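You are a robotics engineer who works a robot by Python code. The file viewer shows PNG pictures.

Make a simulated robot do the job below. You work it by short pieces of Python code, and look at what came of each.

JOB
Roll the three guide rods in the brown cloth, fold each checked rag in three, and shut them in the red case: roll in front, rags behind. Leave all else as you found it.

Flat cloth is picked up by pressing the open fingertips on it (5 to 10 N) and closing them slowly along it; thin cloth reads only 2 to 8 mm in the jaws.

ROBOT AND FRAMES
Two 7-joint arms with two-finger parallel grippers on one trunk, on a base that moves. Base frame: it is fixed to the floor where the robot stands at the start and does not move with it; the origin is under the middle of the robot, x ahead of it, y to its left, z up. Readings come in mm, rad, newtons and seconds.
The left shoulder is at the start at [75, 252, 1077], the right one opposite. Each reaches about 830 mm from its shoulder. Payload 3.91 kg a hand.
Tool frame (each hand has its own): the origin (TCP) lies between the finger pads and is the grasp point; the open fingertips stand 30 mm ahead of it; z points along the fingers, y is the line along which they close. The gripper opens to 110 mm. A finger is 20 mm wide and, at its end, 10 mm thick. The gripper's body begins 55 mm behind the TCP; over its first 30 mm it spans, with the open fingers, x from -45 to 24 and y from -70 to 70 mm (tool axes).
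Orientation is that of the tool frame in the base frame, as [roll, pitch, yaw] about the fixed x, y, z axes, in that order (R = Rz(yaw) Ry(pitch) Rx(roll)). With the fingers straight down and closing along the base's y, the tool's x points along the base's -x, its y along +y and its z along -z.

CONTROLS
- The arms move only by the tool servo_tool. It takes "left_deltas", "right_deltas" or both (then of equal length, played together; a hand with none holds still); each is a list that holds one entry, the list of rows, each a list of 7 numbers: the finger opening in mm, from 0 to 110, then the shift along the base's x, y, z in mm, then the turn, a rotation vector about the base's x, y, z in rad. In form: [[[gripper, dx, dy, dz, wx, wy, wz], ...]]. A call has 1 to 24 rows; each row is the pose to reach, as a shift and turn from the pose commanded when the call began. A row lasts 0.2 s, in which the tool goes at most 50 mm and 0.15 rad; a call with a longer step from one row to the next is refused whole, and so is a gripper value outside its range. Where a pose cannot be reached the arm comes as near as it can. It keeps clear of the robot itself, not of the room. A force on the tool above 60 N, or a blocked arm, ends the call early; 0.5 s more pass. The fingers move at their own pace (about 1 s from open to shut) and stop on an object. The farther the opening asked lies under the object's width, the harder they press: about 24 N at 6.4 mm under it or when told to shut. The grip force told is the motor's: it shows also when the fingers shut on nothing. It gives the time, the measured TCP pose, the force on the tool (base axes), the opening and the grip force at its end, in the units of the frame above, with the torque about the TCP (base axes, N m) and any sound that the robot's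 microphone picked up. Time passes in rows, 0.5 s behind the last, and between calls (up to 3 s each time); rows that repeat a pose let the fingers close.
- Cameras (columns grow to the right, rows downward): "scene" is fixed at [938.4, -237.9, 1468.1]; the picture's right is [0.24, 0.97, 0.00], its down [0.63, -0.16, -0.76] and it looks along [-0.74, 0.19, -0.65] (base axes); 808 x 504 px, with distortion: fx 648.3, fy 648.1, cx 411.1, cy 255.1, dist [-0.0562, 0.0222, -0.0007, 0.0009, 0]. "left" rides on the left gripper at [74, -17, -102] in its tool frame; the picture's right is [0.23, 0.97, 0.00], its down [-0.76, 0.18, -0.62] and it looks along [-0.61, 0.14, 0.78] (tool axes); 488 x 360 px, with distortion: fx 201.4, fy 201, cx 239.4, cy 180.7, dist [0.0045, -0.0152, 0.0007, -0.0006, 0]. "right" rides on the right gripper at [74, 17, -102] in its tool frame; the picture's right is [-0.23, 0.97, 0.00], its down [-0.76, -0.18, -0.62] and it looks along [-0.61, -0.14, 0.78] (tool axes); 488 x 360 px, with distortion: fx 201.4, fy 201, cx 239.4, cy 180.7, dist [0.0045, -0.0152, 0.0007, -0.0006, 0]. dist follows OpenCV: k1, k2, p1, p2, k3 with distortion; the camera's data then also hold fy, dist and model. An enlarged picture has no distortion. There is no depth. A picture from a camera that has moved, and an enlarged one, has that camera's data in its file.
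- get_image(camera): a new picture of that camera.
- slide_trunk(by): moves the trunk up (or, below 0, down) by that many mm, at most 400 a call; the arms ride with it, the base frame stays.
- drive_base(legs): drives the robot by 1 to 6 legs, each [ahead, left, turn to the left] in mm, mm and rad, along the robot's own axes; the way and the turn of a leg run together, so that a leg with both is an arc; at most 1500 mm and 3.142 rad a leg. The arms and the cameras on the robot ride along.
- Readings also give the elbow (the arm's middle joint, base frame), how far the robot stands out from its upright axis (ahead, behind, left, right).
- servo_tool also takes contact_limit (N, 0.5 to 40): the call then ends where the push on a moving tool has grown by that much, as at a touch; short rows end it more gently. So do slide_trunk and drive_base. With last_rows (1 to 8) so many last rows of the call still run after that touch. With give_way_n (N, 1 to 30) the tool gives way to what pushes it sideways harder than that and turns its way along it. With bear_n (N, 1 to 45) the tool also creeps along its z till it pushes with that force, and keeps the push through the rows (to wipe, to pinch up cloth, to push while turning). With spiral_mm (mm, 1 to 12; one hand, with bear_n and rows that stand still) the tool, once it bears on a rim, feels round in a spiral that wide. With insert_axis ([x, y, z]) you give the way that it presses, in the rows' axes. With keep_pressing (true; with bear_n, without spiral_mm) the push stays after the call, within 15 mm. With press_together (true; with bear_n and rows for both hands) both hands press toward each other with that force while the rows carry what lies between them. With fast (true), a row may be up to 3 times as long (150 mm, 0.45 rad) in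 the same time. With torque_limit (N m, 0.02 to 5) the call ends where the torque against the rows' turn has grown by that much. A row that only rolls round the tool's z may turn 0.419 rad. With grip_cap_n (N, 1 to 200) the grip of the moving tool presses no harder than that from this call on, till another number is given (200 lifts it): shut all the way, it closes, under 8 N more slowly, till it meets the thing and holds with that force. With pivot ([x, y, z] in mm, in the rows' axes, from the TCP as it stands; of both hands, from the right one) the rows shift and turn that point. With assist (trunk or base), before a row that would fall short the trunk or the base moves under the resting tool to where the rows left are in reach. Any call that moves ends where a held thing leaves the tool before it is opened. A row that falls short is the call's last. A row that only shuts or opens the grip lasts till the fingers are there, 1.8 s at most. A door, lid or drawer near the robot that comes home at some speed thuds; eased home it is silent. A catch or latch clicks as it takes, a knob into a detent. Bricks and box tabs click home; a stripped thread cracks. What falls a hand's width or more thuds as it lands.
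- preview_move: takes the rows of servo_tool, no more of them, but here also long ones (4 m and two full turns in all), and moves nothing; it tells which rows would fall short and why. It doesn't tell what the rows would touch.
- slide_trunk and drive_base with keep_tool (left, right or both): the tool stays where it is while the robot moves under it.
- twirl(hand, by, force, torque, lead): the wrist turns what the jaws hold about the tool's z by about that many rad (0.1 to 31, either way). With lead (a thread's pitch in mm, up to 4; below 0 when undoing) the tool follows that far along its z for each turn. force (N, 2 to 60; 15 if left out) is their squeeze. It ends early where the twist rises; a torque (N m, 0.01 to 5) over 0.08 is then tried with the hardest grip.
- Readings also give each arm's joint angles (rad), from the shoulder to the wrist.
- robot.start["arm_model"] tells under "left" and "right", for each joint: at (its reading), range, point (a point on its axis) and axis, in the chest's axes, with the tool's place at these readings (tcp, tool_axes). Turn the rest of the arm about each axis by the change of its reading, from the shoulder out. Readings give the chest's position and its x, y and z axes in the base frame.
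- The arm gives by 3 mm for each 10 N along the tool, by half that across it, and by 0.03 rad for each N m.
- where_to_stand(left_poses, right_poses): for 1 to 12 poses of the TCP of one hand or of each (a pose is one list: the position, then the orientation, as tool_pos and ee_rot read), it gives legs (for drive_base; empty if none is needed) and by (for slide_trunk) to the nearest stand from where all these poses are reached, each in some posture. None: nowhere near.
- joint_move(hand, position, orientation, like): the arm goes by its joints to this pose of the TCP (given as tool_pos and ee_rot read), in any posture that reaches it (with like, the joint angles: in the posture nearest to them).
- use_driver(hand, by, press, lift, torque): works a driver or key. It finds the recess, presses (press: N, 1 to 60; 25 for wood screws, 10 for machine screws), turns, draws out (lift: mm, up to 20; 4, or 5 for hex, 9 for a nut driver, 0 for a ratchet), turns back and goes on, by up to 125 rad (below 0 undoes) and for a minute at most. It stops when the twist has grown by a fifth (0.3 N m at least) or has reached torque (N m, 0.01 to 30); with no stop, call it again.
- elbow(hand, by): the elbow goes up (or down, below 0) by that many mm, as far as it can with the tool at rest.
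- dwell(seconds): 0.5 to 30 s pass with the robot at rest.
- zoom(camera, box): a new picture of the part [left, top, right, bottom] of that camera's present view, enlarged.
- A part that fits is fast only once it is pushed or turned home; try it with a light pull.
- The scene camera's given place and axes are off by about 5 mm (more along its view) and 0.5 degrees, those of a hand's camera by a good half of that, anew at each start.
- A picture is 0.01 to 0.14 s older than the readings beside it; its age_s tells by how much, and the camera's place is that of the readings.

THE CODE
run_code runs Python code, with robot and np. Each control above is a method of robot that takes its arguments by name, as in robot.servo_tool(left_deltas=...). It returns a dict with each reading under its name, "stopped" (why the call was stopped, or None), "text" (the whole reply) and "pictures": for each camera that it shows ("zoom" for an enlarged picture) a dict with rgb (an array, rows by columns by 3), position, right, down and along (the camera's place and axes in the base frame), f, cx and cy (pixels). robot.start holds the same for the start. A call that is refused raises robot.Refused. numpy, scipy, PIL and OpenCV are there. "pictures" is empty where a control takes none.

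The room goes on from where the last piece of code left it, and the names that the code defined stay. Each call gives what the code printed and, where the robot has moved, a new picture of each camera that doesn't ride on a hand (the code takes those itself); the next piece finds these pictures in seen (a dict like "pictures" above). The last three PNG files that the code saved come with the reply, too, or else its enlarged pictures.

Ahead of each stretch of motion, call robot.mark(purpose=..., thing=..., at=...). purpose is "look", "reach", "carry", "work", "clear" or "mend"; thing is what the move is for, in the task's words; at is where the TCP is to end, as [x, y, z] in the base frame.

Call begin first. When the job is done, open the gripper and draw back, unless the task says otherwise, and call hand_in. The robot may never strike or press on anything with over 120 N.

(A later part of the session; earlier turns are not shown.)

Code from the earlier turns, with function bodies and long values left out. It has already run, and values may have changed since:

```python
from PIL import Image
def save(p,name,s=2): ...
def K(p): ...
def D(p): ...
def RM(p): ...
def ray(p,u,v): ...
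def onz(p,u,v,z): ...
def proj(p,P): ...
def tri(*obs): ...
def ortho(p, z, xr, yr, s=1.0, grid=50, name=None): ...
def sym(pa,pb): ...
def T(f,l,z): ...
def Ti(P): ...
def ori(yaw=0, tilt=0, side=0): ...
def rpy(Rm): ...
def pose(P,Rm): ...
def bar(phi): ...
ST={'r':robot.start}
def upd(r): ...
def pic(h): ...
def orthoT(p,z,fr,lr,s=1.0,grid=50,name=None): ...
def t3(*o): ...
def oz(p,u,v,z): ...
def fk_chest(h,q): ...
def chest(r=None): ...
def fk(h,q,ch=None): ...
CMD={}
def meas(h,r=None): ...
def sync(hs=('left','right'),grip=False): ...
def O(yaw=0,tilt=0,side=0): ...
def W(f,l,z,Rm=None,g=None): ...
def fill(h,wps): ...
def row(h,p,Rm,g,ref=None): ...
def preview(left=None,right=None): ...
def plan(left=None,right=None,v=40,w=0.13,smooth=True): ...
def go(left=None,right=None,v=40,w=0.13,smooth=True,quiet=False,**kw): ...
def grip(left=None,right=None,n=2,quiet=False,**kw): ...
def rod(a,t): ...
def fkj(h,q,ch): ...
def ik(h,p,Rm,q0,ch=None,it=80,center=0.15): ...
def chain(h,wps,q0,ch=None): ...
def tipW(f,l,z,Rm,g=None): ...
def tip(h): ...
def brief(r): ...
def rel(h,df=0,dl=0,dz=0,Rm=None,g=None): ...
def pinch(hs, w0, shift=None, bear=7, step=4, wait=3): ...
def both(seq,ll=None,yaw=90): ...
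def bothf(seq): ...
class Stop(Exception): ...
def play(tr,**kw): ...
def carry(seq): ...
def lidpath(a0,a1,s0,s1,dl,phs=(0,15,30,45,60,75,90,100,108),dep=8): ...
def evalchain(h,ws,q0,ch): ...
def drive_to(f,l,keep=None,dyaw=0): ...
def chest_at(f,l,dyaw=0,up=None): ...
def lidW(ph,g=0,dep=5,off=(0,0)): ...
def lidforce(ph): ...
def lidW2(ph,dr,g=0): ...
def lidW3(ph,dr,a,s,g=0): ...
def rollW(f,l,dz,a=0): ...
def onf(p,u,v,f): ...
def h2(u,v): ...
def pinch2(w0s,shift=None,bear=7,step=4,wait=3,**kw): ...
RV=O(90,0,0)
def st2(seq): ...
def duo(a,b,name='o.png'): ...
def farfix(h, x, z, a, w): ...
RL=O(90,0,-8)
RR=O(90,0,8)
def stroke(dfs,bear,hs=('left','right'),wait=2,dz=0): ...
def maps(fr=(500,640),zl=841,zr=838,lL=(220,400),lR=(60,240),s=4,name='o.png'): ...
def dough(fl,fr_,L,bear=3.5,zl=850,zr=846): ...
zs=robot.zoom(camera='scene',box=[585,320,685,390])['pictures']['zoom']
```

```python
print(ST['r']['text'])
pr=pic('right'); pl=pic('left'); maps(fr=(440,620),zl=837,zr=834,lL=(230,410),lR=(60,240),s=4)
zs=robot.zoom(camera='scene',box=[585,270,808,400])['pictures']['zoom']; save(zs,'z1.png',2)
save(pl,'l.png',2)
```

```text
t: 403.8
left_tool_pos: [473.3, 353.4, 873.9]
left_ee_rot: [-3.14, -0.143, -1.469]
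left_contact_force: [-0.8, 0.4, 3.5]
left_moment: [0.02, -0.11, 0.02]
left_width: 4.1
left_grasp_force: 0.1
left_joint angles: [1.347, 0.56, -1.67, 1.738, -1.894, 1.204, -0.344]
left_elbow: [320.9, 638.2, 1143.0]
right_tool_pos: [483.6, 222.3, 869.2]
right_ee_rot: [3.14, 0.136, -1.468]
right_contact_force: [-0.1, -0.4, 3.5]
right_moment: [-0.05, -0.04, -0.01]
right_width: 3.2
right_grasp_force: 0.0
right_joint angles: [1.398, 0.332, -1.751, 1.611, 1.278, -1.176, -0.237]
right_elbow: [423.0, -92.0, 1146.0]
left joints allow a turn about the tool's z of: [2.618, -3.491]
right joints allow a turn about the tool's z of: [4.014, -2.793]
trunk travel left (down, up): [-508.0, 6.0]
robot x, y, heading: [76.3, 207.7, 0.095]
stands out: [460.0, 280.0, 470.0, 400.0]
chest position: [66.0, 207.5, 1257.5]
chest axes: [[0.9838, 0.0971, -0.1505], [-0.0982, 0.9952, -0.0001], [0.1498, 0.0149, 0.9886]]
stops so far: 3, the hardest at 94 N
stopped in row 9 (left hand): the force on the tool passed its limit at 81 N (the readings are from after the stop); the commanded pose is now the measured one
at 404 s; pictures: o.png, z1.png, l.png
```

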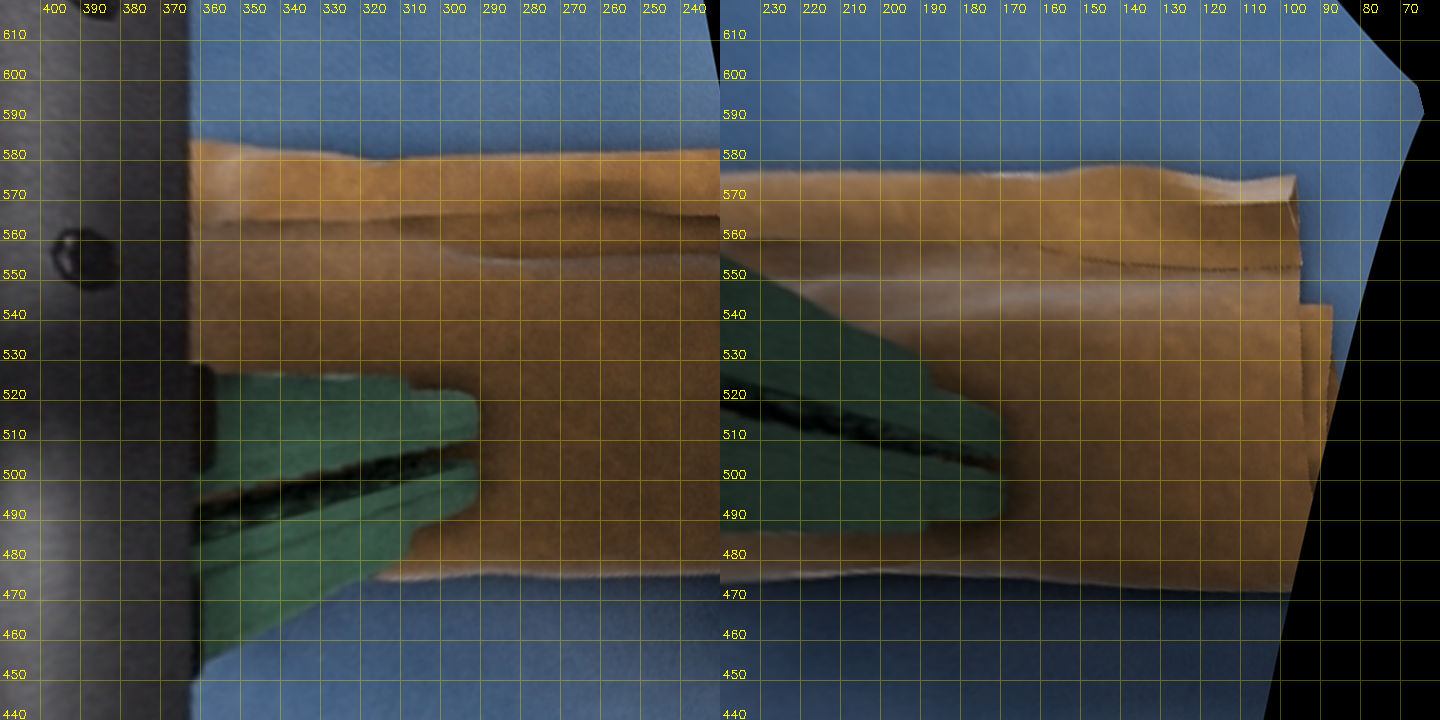

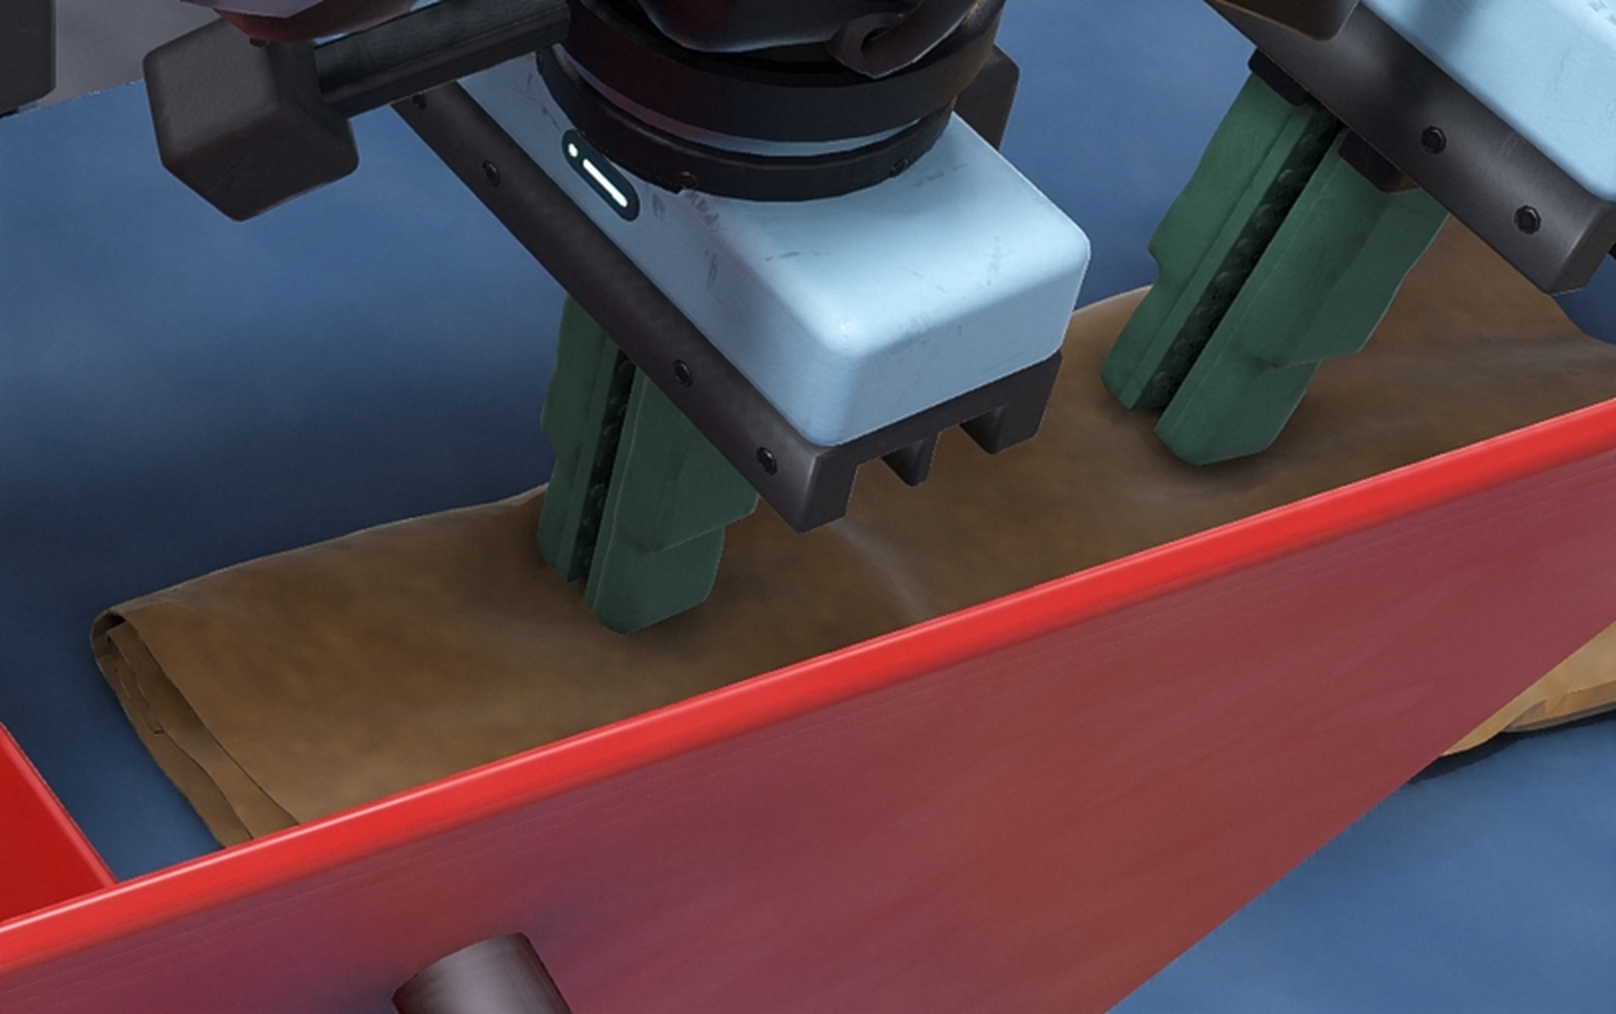

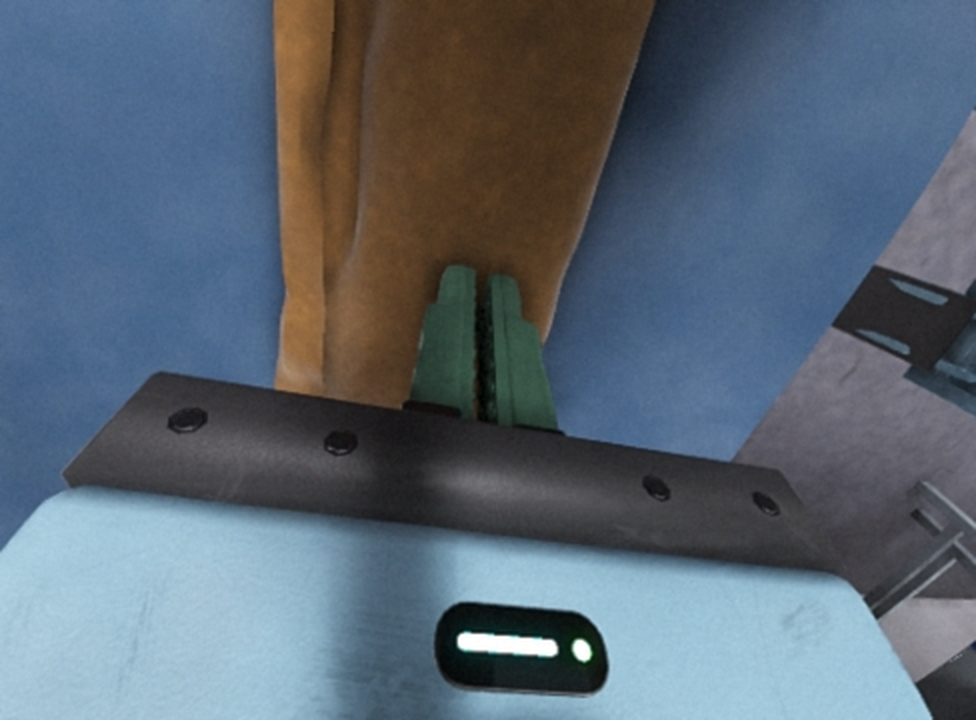

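```python
import linecache
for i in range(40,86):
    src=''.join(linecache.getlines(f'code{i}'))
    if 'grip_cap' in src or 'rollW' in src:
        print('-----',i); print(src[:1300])
```

```text
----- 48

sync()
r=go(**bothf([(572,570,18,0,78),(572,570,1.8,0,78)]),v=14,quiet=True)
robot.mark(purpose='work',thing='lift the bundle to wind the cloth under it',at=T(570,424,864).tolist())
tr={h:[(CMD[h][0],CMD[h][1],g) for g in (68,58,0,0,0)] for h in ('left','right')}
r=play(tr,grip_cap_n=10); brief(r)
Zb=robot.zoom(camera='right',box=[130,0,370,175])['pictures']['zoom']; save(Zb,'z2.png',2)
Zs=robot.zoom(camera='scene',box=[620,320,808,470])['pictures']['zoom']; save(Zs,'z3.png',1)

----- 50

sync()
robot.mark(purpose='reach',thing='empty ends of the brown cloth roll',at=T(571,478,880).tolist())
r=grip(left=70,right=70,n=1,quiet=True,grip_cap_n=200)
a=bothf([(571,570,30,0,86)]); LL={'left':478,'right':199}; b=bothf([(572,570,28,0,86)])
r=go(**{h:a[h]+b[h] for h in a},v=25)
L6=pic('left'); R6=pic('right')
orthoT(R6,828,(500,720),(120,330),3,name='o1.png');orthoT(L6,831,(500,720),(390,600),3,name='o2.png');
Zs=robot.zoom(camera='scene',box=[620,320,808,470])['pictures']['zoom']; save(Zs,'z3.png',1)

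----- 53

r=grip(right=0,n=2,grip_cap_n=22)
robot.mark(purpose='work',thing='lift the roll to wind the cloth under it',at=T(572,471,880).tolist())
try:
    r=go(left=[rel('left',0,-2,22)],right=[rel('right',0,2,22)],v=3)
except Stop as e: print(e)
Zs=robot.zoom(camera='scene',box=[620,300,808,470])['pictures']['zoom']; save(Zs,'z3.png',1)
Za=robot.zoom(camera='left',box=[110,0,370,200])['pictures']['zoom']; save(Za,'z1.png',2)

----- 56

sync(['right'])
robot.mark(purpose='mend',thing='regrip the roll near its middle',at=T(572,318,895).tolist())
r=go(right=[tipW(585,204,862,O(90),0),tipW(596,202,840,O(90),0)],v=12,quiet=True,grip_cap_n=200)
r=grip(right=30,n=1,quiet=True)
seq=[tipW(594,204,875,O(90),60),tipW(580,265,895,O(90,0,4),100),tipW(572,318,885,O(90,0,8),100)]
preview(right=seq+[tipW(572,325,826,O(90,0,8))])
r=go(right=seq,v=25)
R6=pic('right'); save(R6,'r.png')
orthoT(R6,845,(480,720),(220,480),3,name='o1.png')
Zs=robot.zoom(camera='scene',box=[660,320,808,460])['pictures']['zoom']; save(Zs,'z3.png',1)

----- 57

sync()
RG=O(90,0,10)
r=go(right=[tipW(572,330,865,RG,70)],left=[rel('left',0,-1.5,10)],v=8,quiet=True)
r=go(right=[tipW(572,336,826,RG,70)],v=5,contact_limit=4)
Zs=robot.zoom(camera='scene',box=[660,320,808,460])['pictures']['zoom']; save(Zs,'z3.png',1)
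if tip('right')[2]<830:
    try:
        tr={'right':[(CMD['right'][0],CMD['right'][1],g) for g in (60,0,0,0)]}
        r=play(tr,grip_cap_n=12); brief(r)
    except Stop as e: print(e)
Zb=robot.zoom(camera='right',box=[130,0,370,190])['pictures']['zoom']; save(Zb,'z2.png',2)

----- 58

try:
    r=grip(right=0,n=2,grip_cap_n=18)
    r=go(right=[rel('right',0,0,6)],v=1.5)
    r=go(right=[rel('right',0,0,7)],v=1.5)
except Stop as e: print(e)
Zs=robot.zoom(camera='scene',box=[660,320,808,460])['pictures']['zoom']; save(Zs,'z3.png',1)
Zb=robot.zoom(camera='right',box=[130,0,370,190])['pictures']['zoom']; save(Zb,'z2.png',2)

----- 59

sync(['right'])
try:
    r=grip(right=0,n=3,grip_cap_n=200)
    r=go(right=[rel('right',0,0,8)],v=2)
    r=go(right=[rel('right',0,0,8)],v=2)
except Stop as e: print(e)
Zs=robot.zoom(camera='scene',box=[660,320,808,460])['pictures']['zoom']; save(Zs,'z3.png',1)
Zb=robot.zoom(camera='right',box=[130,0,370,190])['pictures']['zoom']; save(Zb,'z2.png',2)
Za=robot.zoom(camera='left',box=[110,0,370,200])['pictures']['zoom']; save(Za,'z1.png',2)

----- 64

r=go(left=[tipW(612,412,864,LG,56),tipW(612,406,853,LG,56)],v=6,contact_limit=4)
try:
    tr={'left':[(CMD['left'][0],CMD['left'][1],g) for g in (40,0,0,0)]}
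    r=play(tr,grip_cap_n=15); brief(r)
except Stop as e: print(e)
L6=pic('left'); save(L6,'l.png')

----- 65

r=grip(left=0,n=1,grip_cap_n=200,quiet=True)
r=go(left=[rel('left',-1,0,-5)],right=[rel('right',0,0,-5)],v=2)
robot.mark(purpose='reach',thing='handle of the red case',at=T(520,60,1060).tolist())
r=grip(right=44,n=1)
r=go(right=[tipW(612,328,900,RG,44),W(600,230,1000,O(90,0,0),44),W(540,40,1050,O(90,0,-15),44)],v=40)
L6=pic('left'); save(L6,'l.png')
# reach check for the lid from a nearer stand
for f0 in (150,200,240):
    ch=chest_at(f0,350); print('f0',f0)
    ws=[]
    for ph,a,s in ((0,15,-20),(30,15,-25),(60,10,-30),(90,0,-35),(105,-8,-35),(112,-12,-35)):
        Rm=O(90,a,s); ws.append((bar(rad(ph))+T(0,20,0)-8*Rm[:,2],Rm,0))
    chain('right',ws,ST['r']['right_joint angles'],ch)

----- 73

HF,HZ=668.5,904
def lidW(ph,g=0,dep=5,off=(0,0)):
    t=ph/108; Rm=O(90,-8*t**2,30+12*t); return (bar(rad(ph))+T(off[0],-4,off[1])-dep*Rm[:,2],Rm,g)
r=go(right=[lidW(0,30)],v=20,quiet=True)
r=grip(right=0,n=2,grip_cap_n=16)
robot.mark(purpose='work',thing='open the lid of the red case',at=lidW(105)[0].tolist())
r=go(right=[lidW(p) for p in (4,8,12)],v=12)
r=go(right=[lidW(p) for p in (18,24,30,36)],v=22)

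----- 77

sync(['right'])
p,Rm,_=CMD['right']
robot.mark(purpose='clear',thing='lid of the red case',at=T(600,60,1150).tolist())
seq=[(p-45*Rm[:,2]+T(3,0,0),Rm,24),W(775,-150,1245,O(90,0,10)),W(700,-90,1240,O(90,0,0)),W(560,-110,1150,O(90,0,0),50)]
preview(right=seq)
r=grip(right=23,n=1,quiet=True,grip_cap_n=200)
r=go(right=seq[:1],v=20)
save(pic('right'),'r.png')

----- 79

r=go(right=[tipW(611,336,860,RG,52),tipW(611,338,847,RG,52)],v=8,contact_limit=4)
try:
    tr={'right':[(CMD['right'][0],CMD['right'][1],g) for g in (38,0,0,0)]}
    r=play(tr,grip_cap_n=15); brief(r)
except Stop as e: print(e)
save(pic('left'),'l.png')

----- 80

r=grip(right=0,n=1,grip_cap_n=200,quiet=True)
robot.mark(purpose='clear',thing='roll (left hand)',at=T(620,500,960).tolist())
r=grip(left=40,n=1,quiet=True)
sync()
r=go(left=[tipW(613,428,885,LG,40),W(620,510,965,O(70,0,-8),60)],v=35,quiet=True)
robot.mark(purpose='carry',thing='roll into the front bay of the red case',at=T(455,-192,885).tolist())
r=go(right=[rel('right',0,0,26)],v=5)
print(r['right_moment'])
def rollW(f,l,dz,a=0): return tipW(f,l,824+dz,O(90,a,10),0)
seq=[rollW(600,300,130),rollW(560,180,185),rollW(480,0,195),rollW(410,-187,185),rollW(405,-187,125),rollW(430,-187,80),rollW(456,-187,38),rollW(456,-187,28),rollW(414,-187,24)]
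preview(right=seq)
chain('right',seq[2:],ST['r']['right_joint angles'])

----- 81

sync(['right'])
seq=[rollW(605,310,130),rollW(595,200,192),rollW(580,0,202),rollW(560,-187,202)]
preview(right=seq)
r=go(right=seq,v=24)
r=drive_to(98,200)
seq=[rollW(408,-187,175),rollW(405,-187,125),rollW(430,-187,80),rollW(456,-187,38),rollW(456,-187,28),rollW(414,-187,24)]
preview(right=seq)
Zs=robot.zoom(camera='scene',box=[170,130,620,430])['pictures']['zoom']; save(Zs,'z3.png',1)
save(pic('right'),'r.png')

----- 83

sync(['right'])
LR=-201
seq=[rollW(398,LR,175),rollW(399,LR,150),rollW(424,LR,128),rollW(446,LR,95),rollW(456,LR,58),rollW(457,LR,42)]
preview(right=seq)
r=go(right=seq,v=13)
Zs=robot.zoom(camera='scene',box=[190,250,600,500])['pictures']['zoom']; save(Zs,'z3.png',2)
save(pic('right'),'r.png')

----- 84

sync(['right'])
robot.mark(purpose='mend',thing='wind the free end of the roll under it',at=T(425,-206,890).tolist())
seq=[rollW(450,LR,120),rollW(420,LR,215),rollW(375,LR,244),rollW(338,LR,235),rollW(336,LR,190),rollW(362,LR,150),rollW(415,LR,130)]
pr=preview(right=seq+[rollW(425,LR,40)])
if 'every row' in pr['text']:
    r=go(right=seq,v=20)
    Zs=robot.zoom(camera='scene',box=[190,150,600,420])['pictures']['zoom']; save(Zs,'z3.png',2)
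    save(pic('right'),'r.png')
at 404 s; pictures: none, as the robot has not moved
```

```python
sync()
robot.mark(purpose='work',thing='roll of rods in the brown cloth',at=T(458,212,872).tolist())
RM=O(90,0,2)
r=go(left=[tipW(507,302,862,RL,4),tipW(500,400,890,O(90,0,-4),30),tipW(490,440,895,RV,30)],right=[tipW(504,176,853,RR,3),tipW(518,205,856,O(90,0,4),3),tipW(523,212,845,RM,3)],v=[14,26,12],quiet=True)
r=stroke(np.linspace(0,-32,7)[1:],3,hs=('right',),wait=3)
pr=pic('right'); orthoT(pr,834,(420,600),(110,300),4,grid=10,name='o.png')
zs=robot.zoom(camera='scene',box=[585,270,808,400])['pictures']['zoom']; save(zs,'z1.png',2)
```

```text
t=408.3 left: T[490.4 439.6 925.2] tip[490.4 439.5 895.2] w=30.0 g=0.0 F=[-0.8  0.1  0.7] q=[1.44, 0.9, -1.66, 1.96, -1.85, 1.35, -0.48] el=[ 329.  693. 1189.]
   right: T[491.3 211.4 868.8] tip[491.4 212.4 838.8] w=3.2 g=0.1 F=[0.3 0.2 3.4] q=[1.4, 0.18, -1.76, 1.53, 1.25, -1.29, -0.15] el=[ 420.  -83. 1144.]
Traceback (most recent call last):
  File "code146", line 6, in <module>
    pr=pic('right'); orthoT(pr,834,(420,600),(110,300),4,grid=10,name='o.png')
                     ~~~~~~^^^^^^^^^^^^^^^^^^^^^^^^^^^^^^^^^^^^^^^^^^^^^^^^^^^
  File "code7", line 14, in orthoT
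    return ortho(q,z,fr,lr,s,grid,name)
  File "code2", line 30, in ortho
    uv=proj(p,np.stack([X.ravel(),Y.ravel(),np.full(X.size,z)],1)).astype(np.float32)
       ~~~~^^^^^^^^^^^^^^^^^^^^^^^^^^^^^^^^^^^^^^^^^^^^^^^^^^^^^^^
  File "code2", line 14, in proj
    P=np.atleast_2d(np.array(P,float)); c=(P-np.array(p['position']))@RM(p).T
                                                                      ~~^^^
TypeError: 'numpy.ndarray' object is not callable
at 409 s; pictures: scene
```

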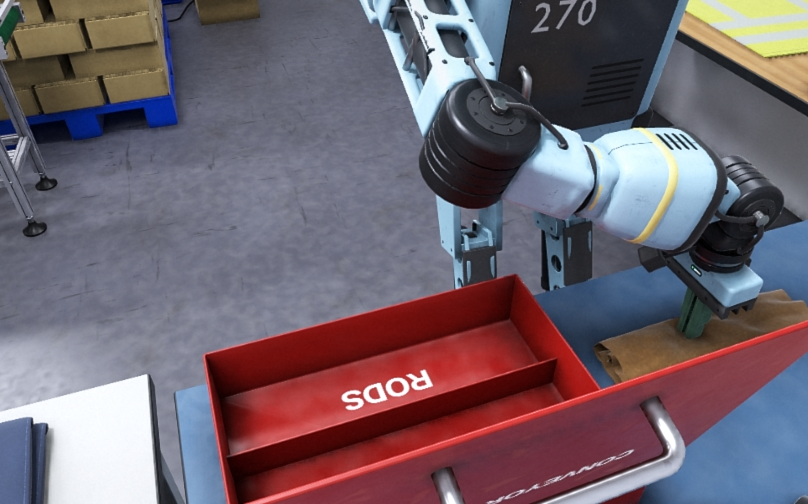

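```python
RMID=RM
src=''.join(linecache.getlines('code2')); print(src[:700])
def RM(p): return np.array([p['right'],p['down'],p['along']],float)
pr=pic('right'); pl=pic('left')
a=orthoT(pl,836,(420,600),(330,450),4,grid=10); b=orthoT(pr,834,(420,600),(110,300),4,grid=10); Image.fromarray(np.hstack([a,b])).save('o.png')
zs=robot.zoom(camera='scene',box=[585,270,808,400])['pictures']['zoom']; save(zs,'z1.png',2)
```

```text
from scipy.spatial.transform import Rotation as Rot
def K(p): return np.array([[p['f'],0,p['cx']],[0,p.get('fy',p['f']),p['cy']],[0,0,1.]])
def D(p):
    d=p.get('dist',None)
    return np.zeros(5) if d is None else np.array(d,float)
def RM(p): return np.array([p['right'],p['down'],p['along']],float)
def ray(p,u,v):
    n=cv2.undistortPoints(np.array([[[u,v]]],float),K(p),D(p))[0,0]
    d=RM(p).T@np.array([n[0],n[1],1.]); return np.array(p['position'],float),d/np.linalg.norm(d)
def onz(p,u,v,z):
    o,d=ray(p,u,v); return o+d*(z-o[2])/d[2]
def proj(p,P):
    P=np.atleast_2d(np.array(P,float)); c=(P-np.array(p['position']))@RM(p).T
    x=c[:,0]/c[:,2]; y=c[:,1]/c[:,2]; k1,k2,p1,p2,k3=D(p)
at 409 s; pictures: o.png, z1.png
```

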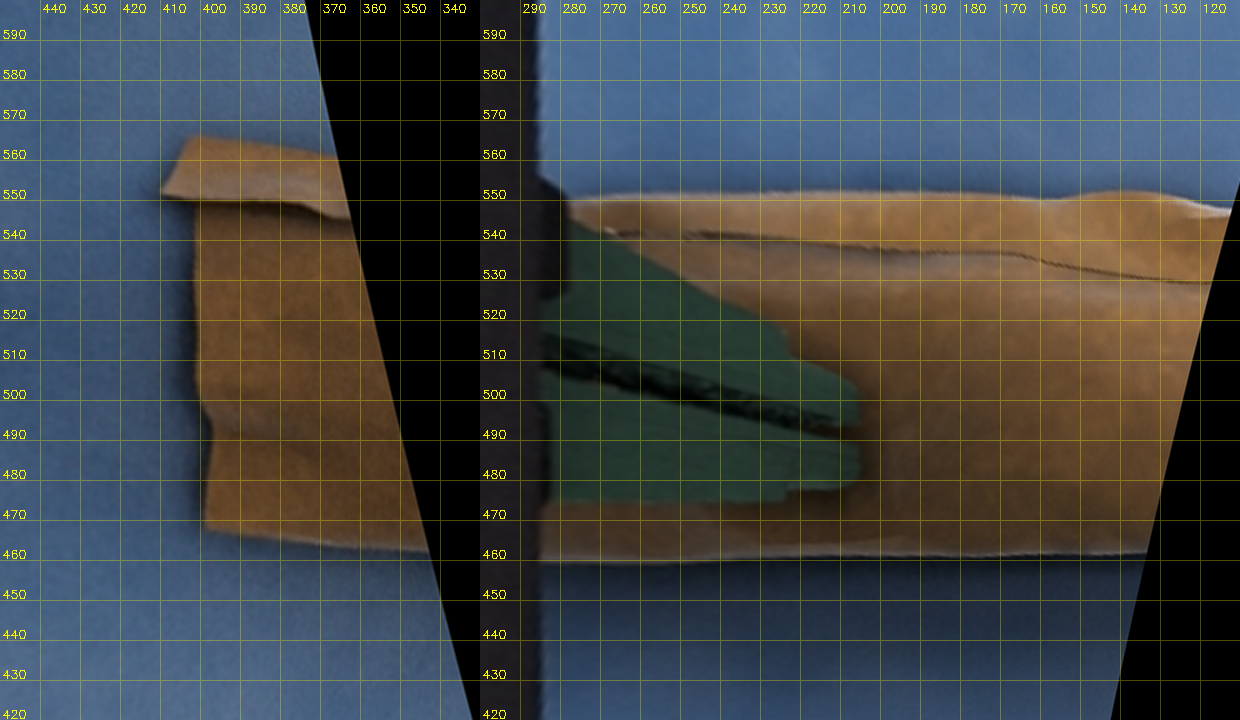

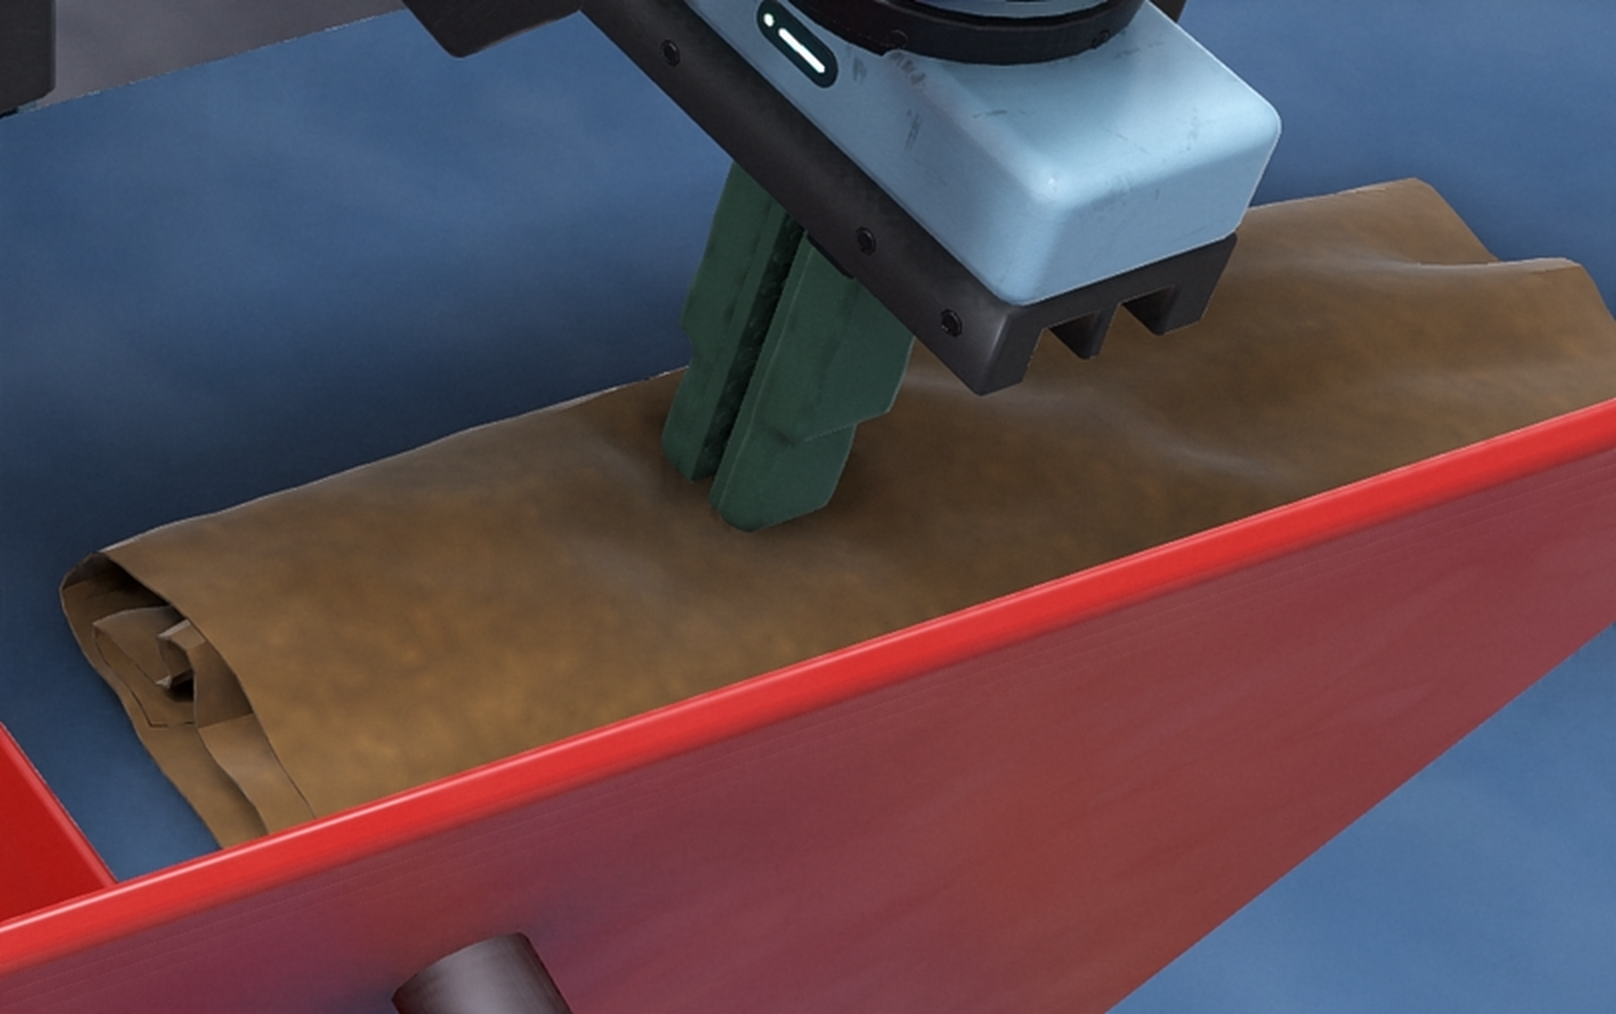

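```python
zs=robot.zoom(camera='scene',box=[588,335,648,385])['pictures']['zoom']; save(zs,'z1.png',2)
print(oz(zs,400,250,825))
```

```text
[488.6 104.7 825. ]
at 409 s; pictures: z1.png
```

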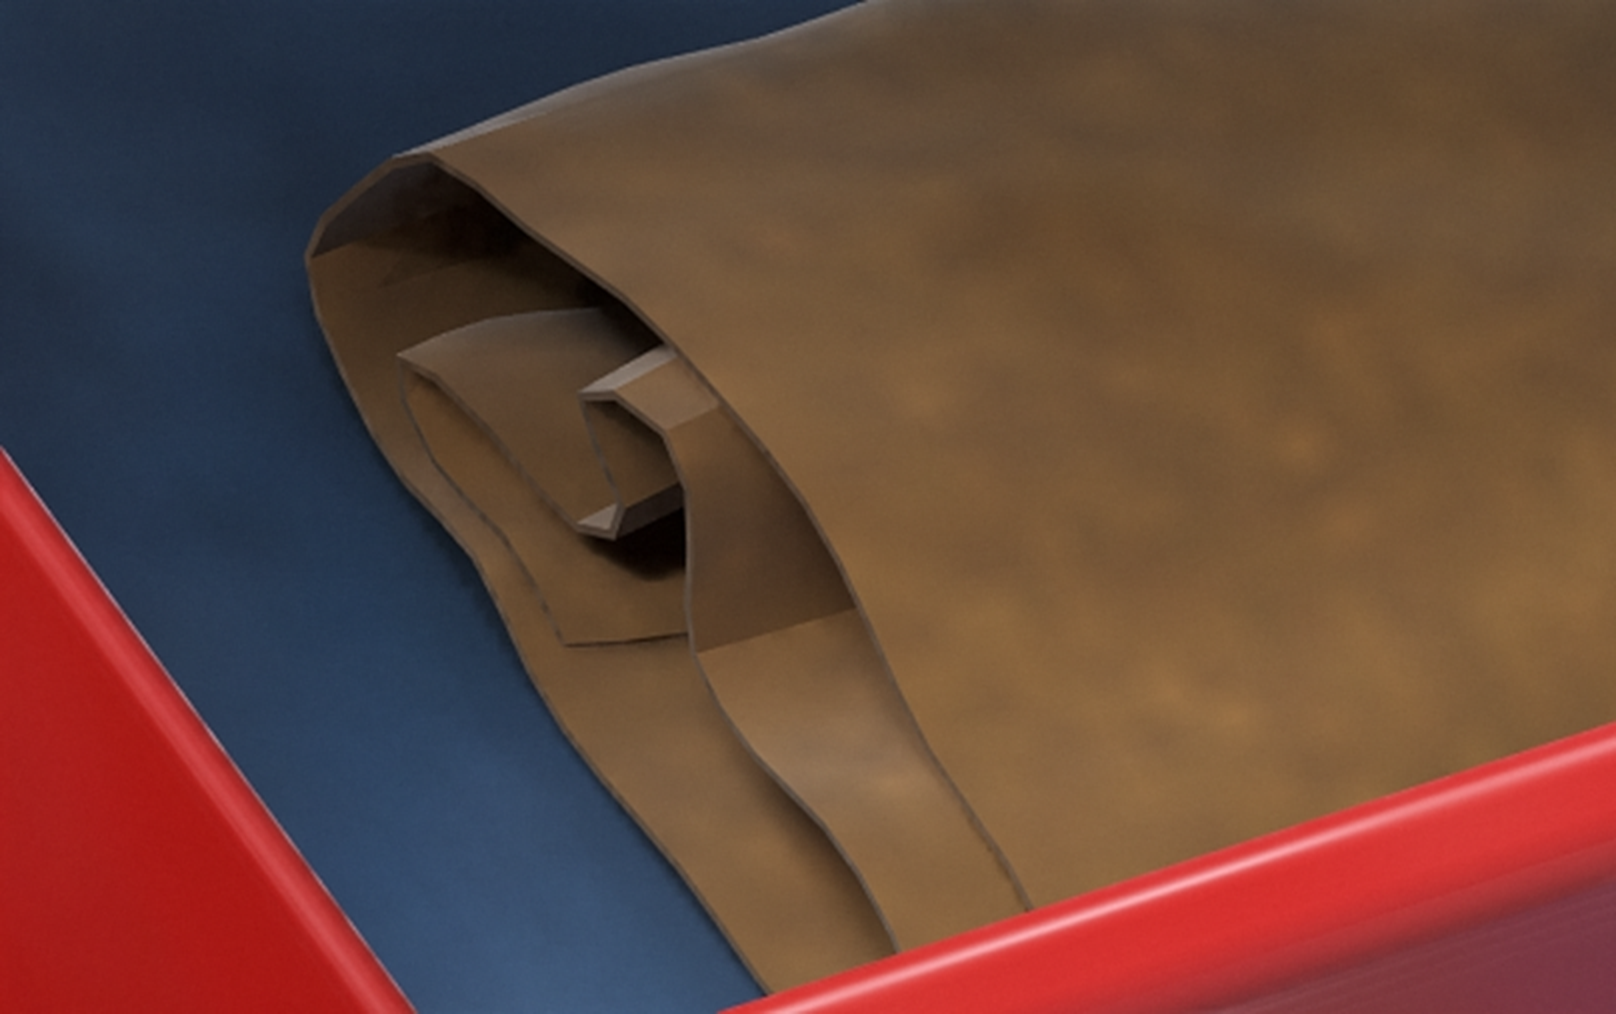

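```python
sync(['right'])
r=stroke(np.linspace(0,-48,10)[1:],3,hs=('right',),wait=1)
pr=pic('right'); pl=pic('left')
a=orthoT(pl,836,(400,580),(330,450),4,grid=10); b=orthoT(pr,834,(400,580),(110,300),4,grid=10); Image.fromarray(np.hstack([a,b])).save('o.png')
zs=robot.zoom(camera='scene',box=[575,315,650,380])['pictures']['zoom']; save(zs,'z1.png',2)
```

```text
t=411.2 left: T[490.6 439.7 925.5] tip[490.6 439.6 895.5] w=30.0 g=0.0 F=[-1.1  0.2  0.5] q=[1.44, 0.9, -1.66, 1.96, -1.85, 1.35, -0.48] el=[ 329.  693. 1189.]
   right: T[442.8 211.3 868.7] tip[442.8 212.3 838.7] w=1.9 g=0.1 F=[ 0.1 -0.   3. ] q=[1.38, 0.2, -1.78, 1.7, 1.19, -1.31, 0.0] el=[ 416.  -92. 1137.]
at 412 s; pictures: scene, o.png, z1.png
```

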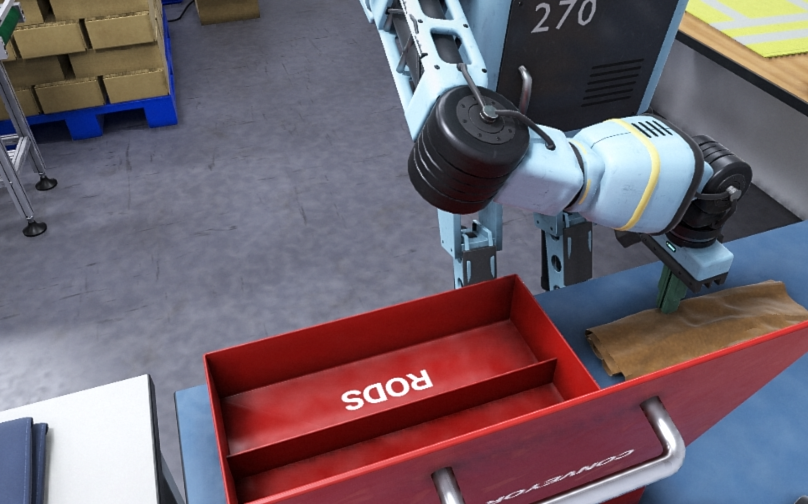

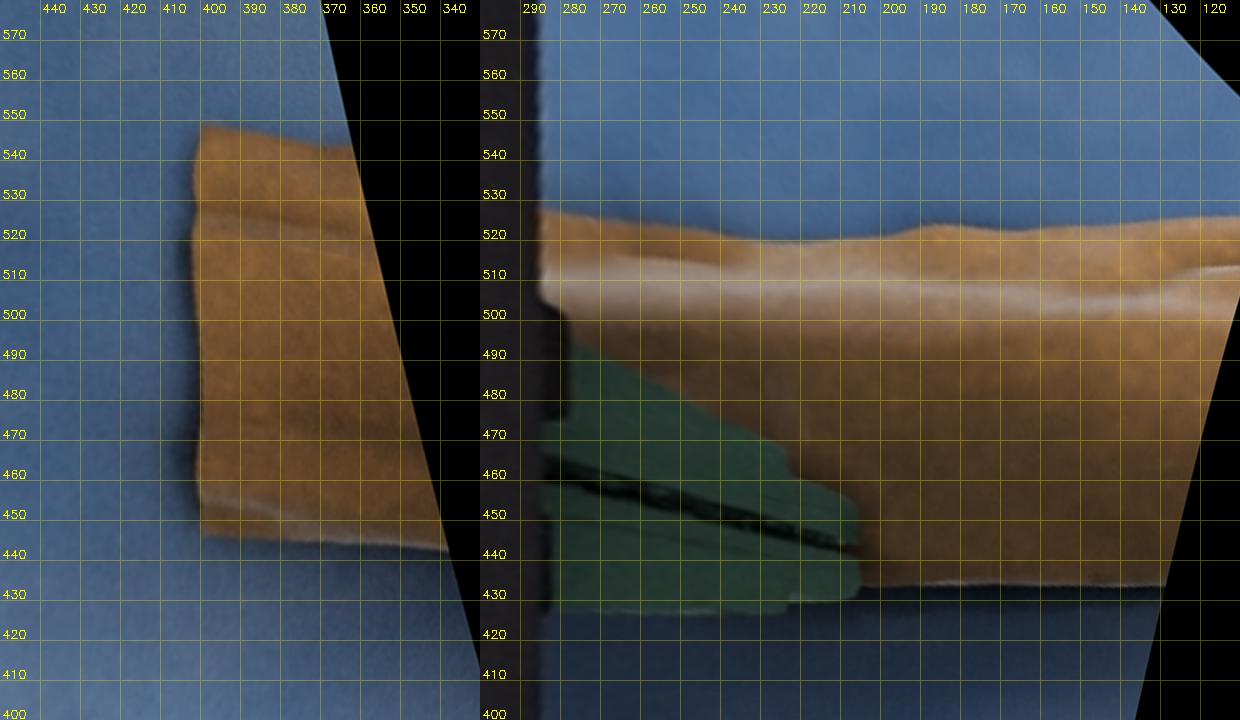

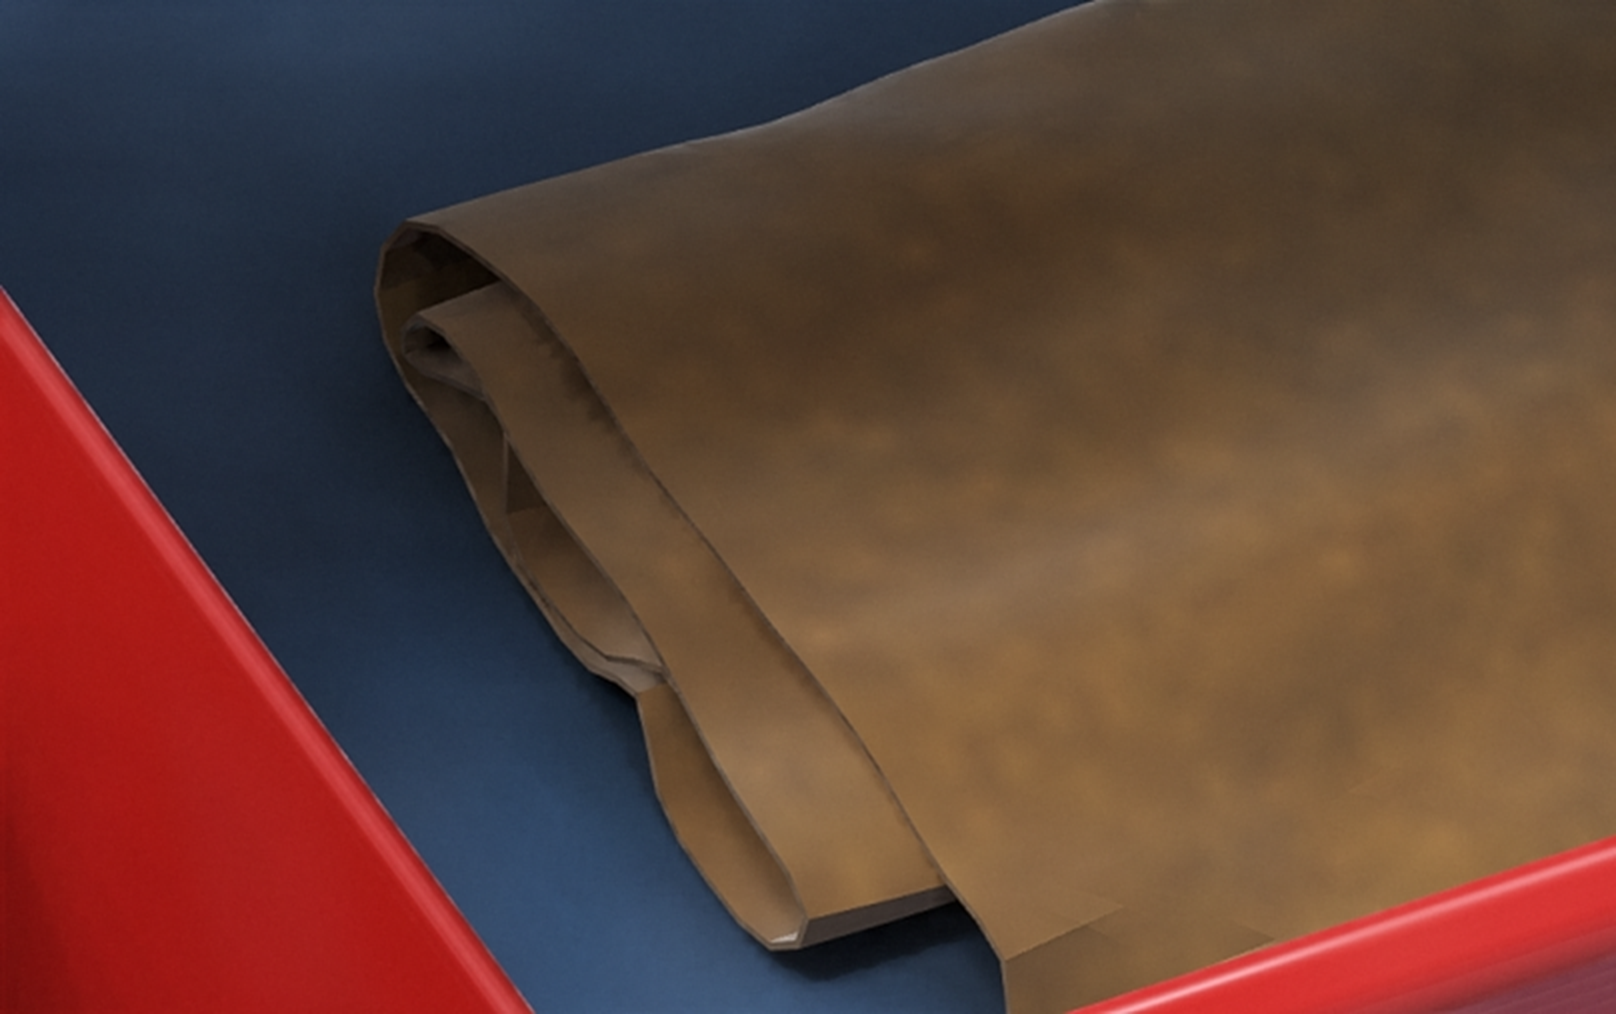

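```python
sync()
robot.mark(purpose='mend',thing='free end of the brown cloth roll',at=T(525,150,872).tolist())
r=go(left=[tipW(500,410,890,RV,24),tipW(525,340,870,RV,22),tipW(530,325,850,RV,22)],right=[tipW(445,208,855,RMID,20),tipW(510,165,862,RV,22),tipW(522,150,847,RV,22)],v=[14,26,14],quiet=True)
pr=pic('right'); pl=pic('left'); maps(fr=(420,570),zl=829,zr=826,lL=(230,410),lR=(60,240),s=4); brief(r)
zs=robot.zoom(camera='scene',box=[575,315,650,380])['pictures']['zoom']; save(zs,'z1.png',1)
```

```text
t=413.6 left: T[530.3 324.1 880. ] tip[530.3 324.2 850. ] w=21.1 g=0.0 F=[-1.   0.2  1. ] q=[1.39, 0.52, -1.68, 1.65, -1.89, 1.33, -0.38] el=[ 394.  587. 1153.]
   right: T[522.7 148.9 876.1] tip[522.8 149.  846.1] w=23.0 g=0.0 F=[ 0.   0.1 -0.3] q=[1.42, 0.31, -1.74, 1.55, 1.28, -1.31, -0.27] el=[ 414. -127. 1153.]
at 414 s; pictures: scene, o.png, z1.png
```

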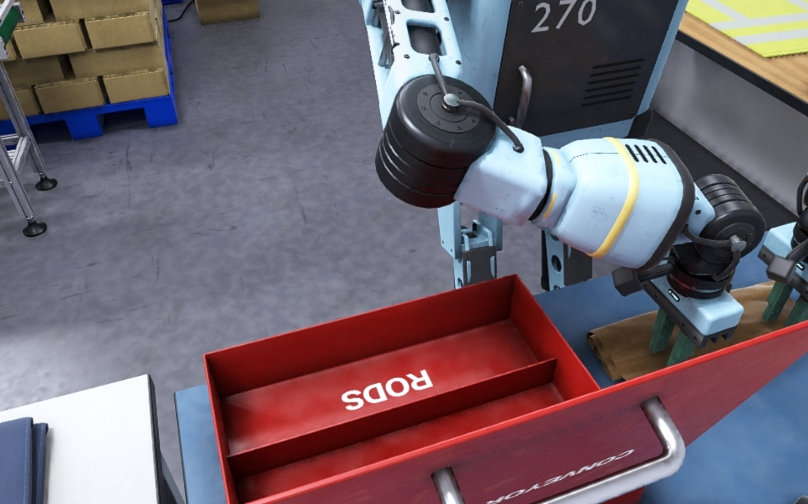

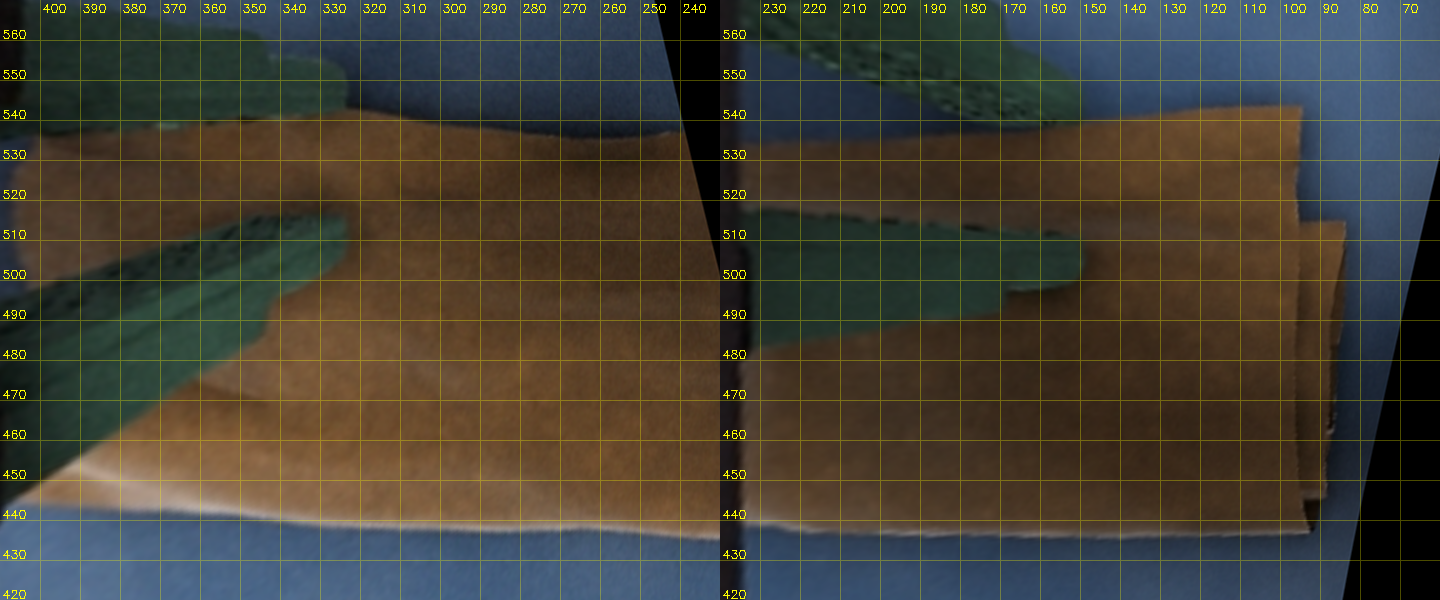

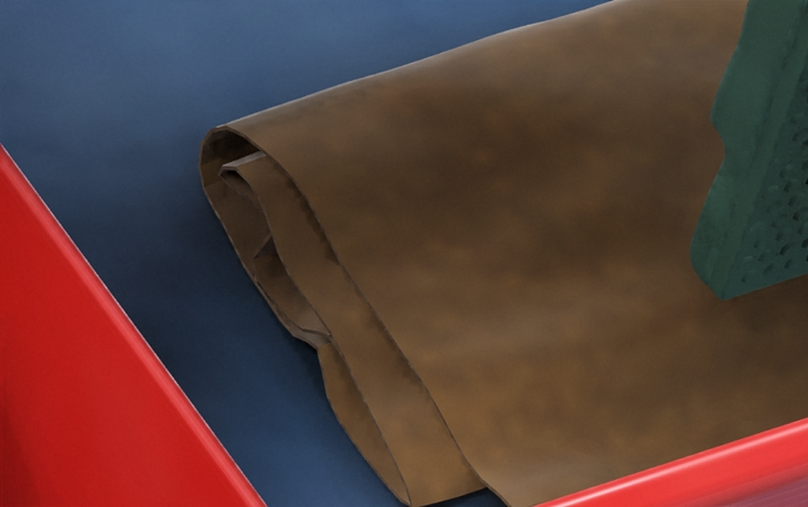

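```python
r=go(left=[tipW(531,325,842,RV,18),tipW(531,325,829,RV,18)],right=[tipW(529,150,839,RV,18),tipW(529,150,825.5,RV,18)],v=[8,5],contact_limit=5)
if not r['stopped']:
    r=pinch2({'left':18,'right':18},{'left':(-0.45,0,0),'right':(-0.45,0,0)},bear=6,step=3)
```

```text
t=415.2 left: T[531.3 324.5 858.9] tip[531.3 324.6 828.9] w=18.1 g=0.0 F=[-1.   0.4  1. ] q=[1.36, 0.5, -1.69, 1.6, -1.91, 1.3, -0.39] el=[ 393.  584. 1143.]
   right: T[529.4 149.8 854.3] tip[529.5 149.9 824.3] w=17.8 g=0.1 F=[ 0.2 -0.   0. ] q=[1.4, 0.28, -1.77, 1.48, 1.27, -1.26, -0.3] el=[ 414. -119. 1145.]
t=417.3 left: T[524.4 324.2 857.2] tip[524.5 324.2 827.2] w=5.4 g=3.3 F=[ 0.4 -0.6  5.8] q=[1.35, 0.51, -1.7, 1.63, -1.92, 1.29, -0.38] el=[ 391.  586. 1141.]
   right: T[523.  150.6 852.4] tip[522.9 150.8 822.4] w=1.6 g=24.4 F=[1.3 0.4 4.9] q=[1.39, 0.29, -1.77, 1.49, 1.26, -1.26, -0.29] el=[ 413. -121. 1143.]
at 417 s; pictures: scene
```

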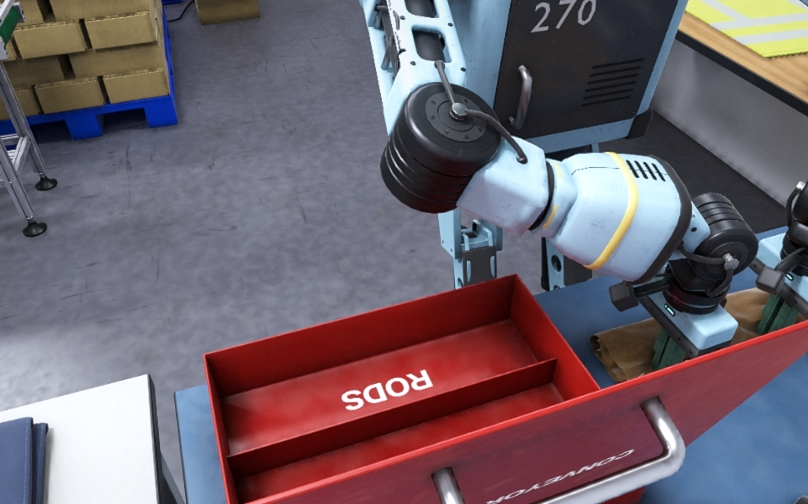

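```python
for h in CMD: CMD[h]=(CMD[h][0],CMD[h][1],0)
r=grip(left=0,n=2)
zl=robot.zoom(camera='left',box=[190,70,290,170])['pictures']['zoom']; zr=robot.zoom(camera='right',box=[190,70,290,170])['pictures']['zoom']; duo(zl,zr,'z.png')
```

```text
t=417.7 left: T[524.4 324.3 857.2] tip[524.5 324.3 827.2] w=5.4 g=3.4 F=[ 0.2 -0.6  5.1] q=[1.35, 0.51, -1.7, 1.63, -1.92, 1.29, -0.38] el=[ 392.  587. 1141.]
   right: T[523.1 150.6 852.4] tip[523.  150.8 822.4] w=1.6 g=24.1 F=[1.1 0.5 3.9] q=[1.39, 0.29, -1.77, 1.49, 1.26, -1.26, -0.29] el=[ 413. -121. 1143.]
at 418 s; pictures: scene, z.png
```

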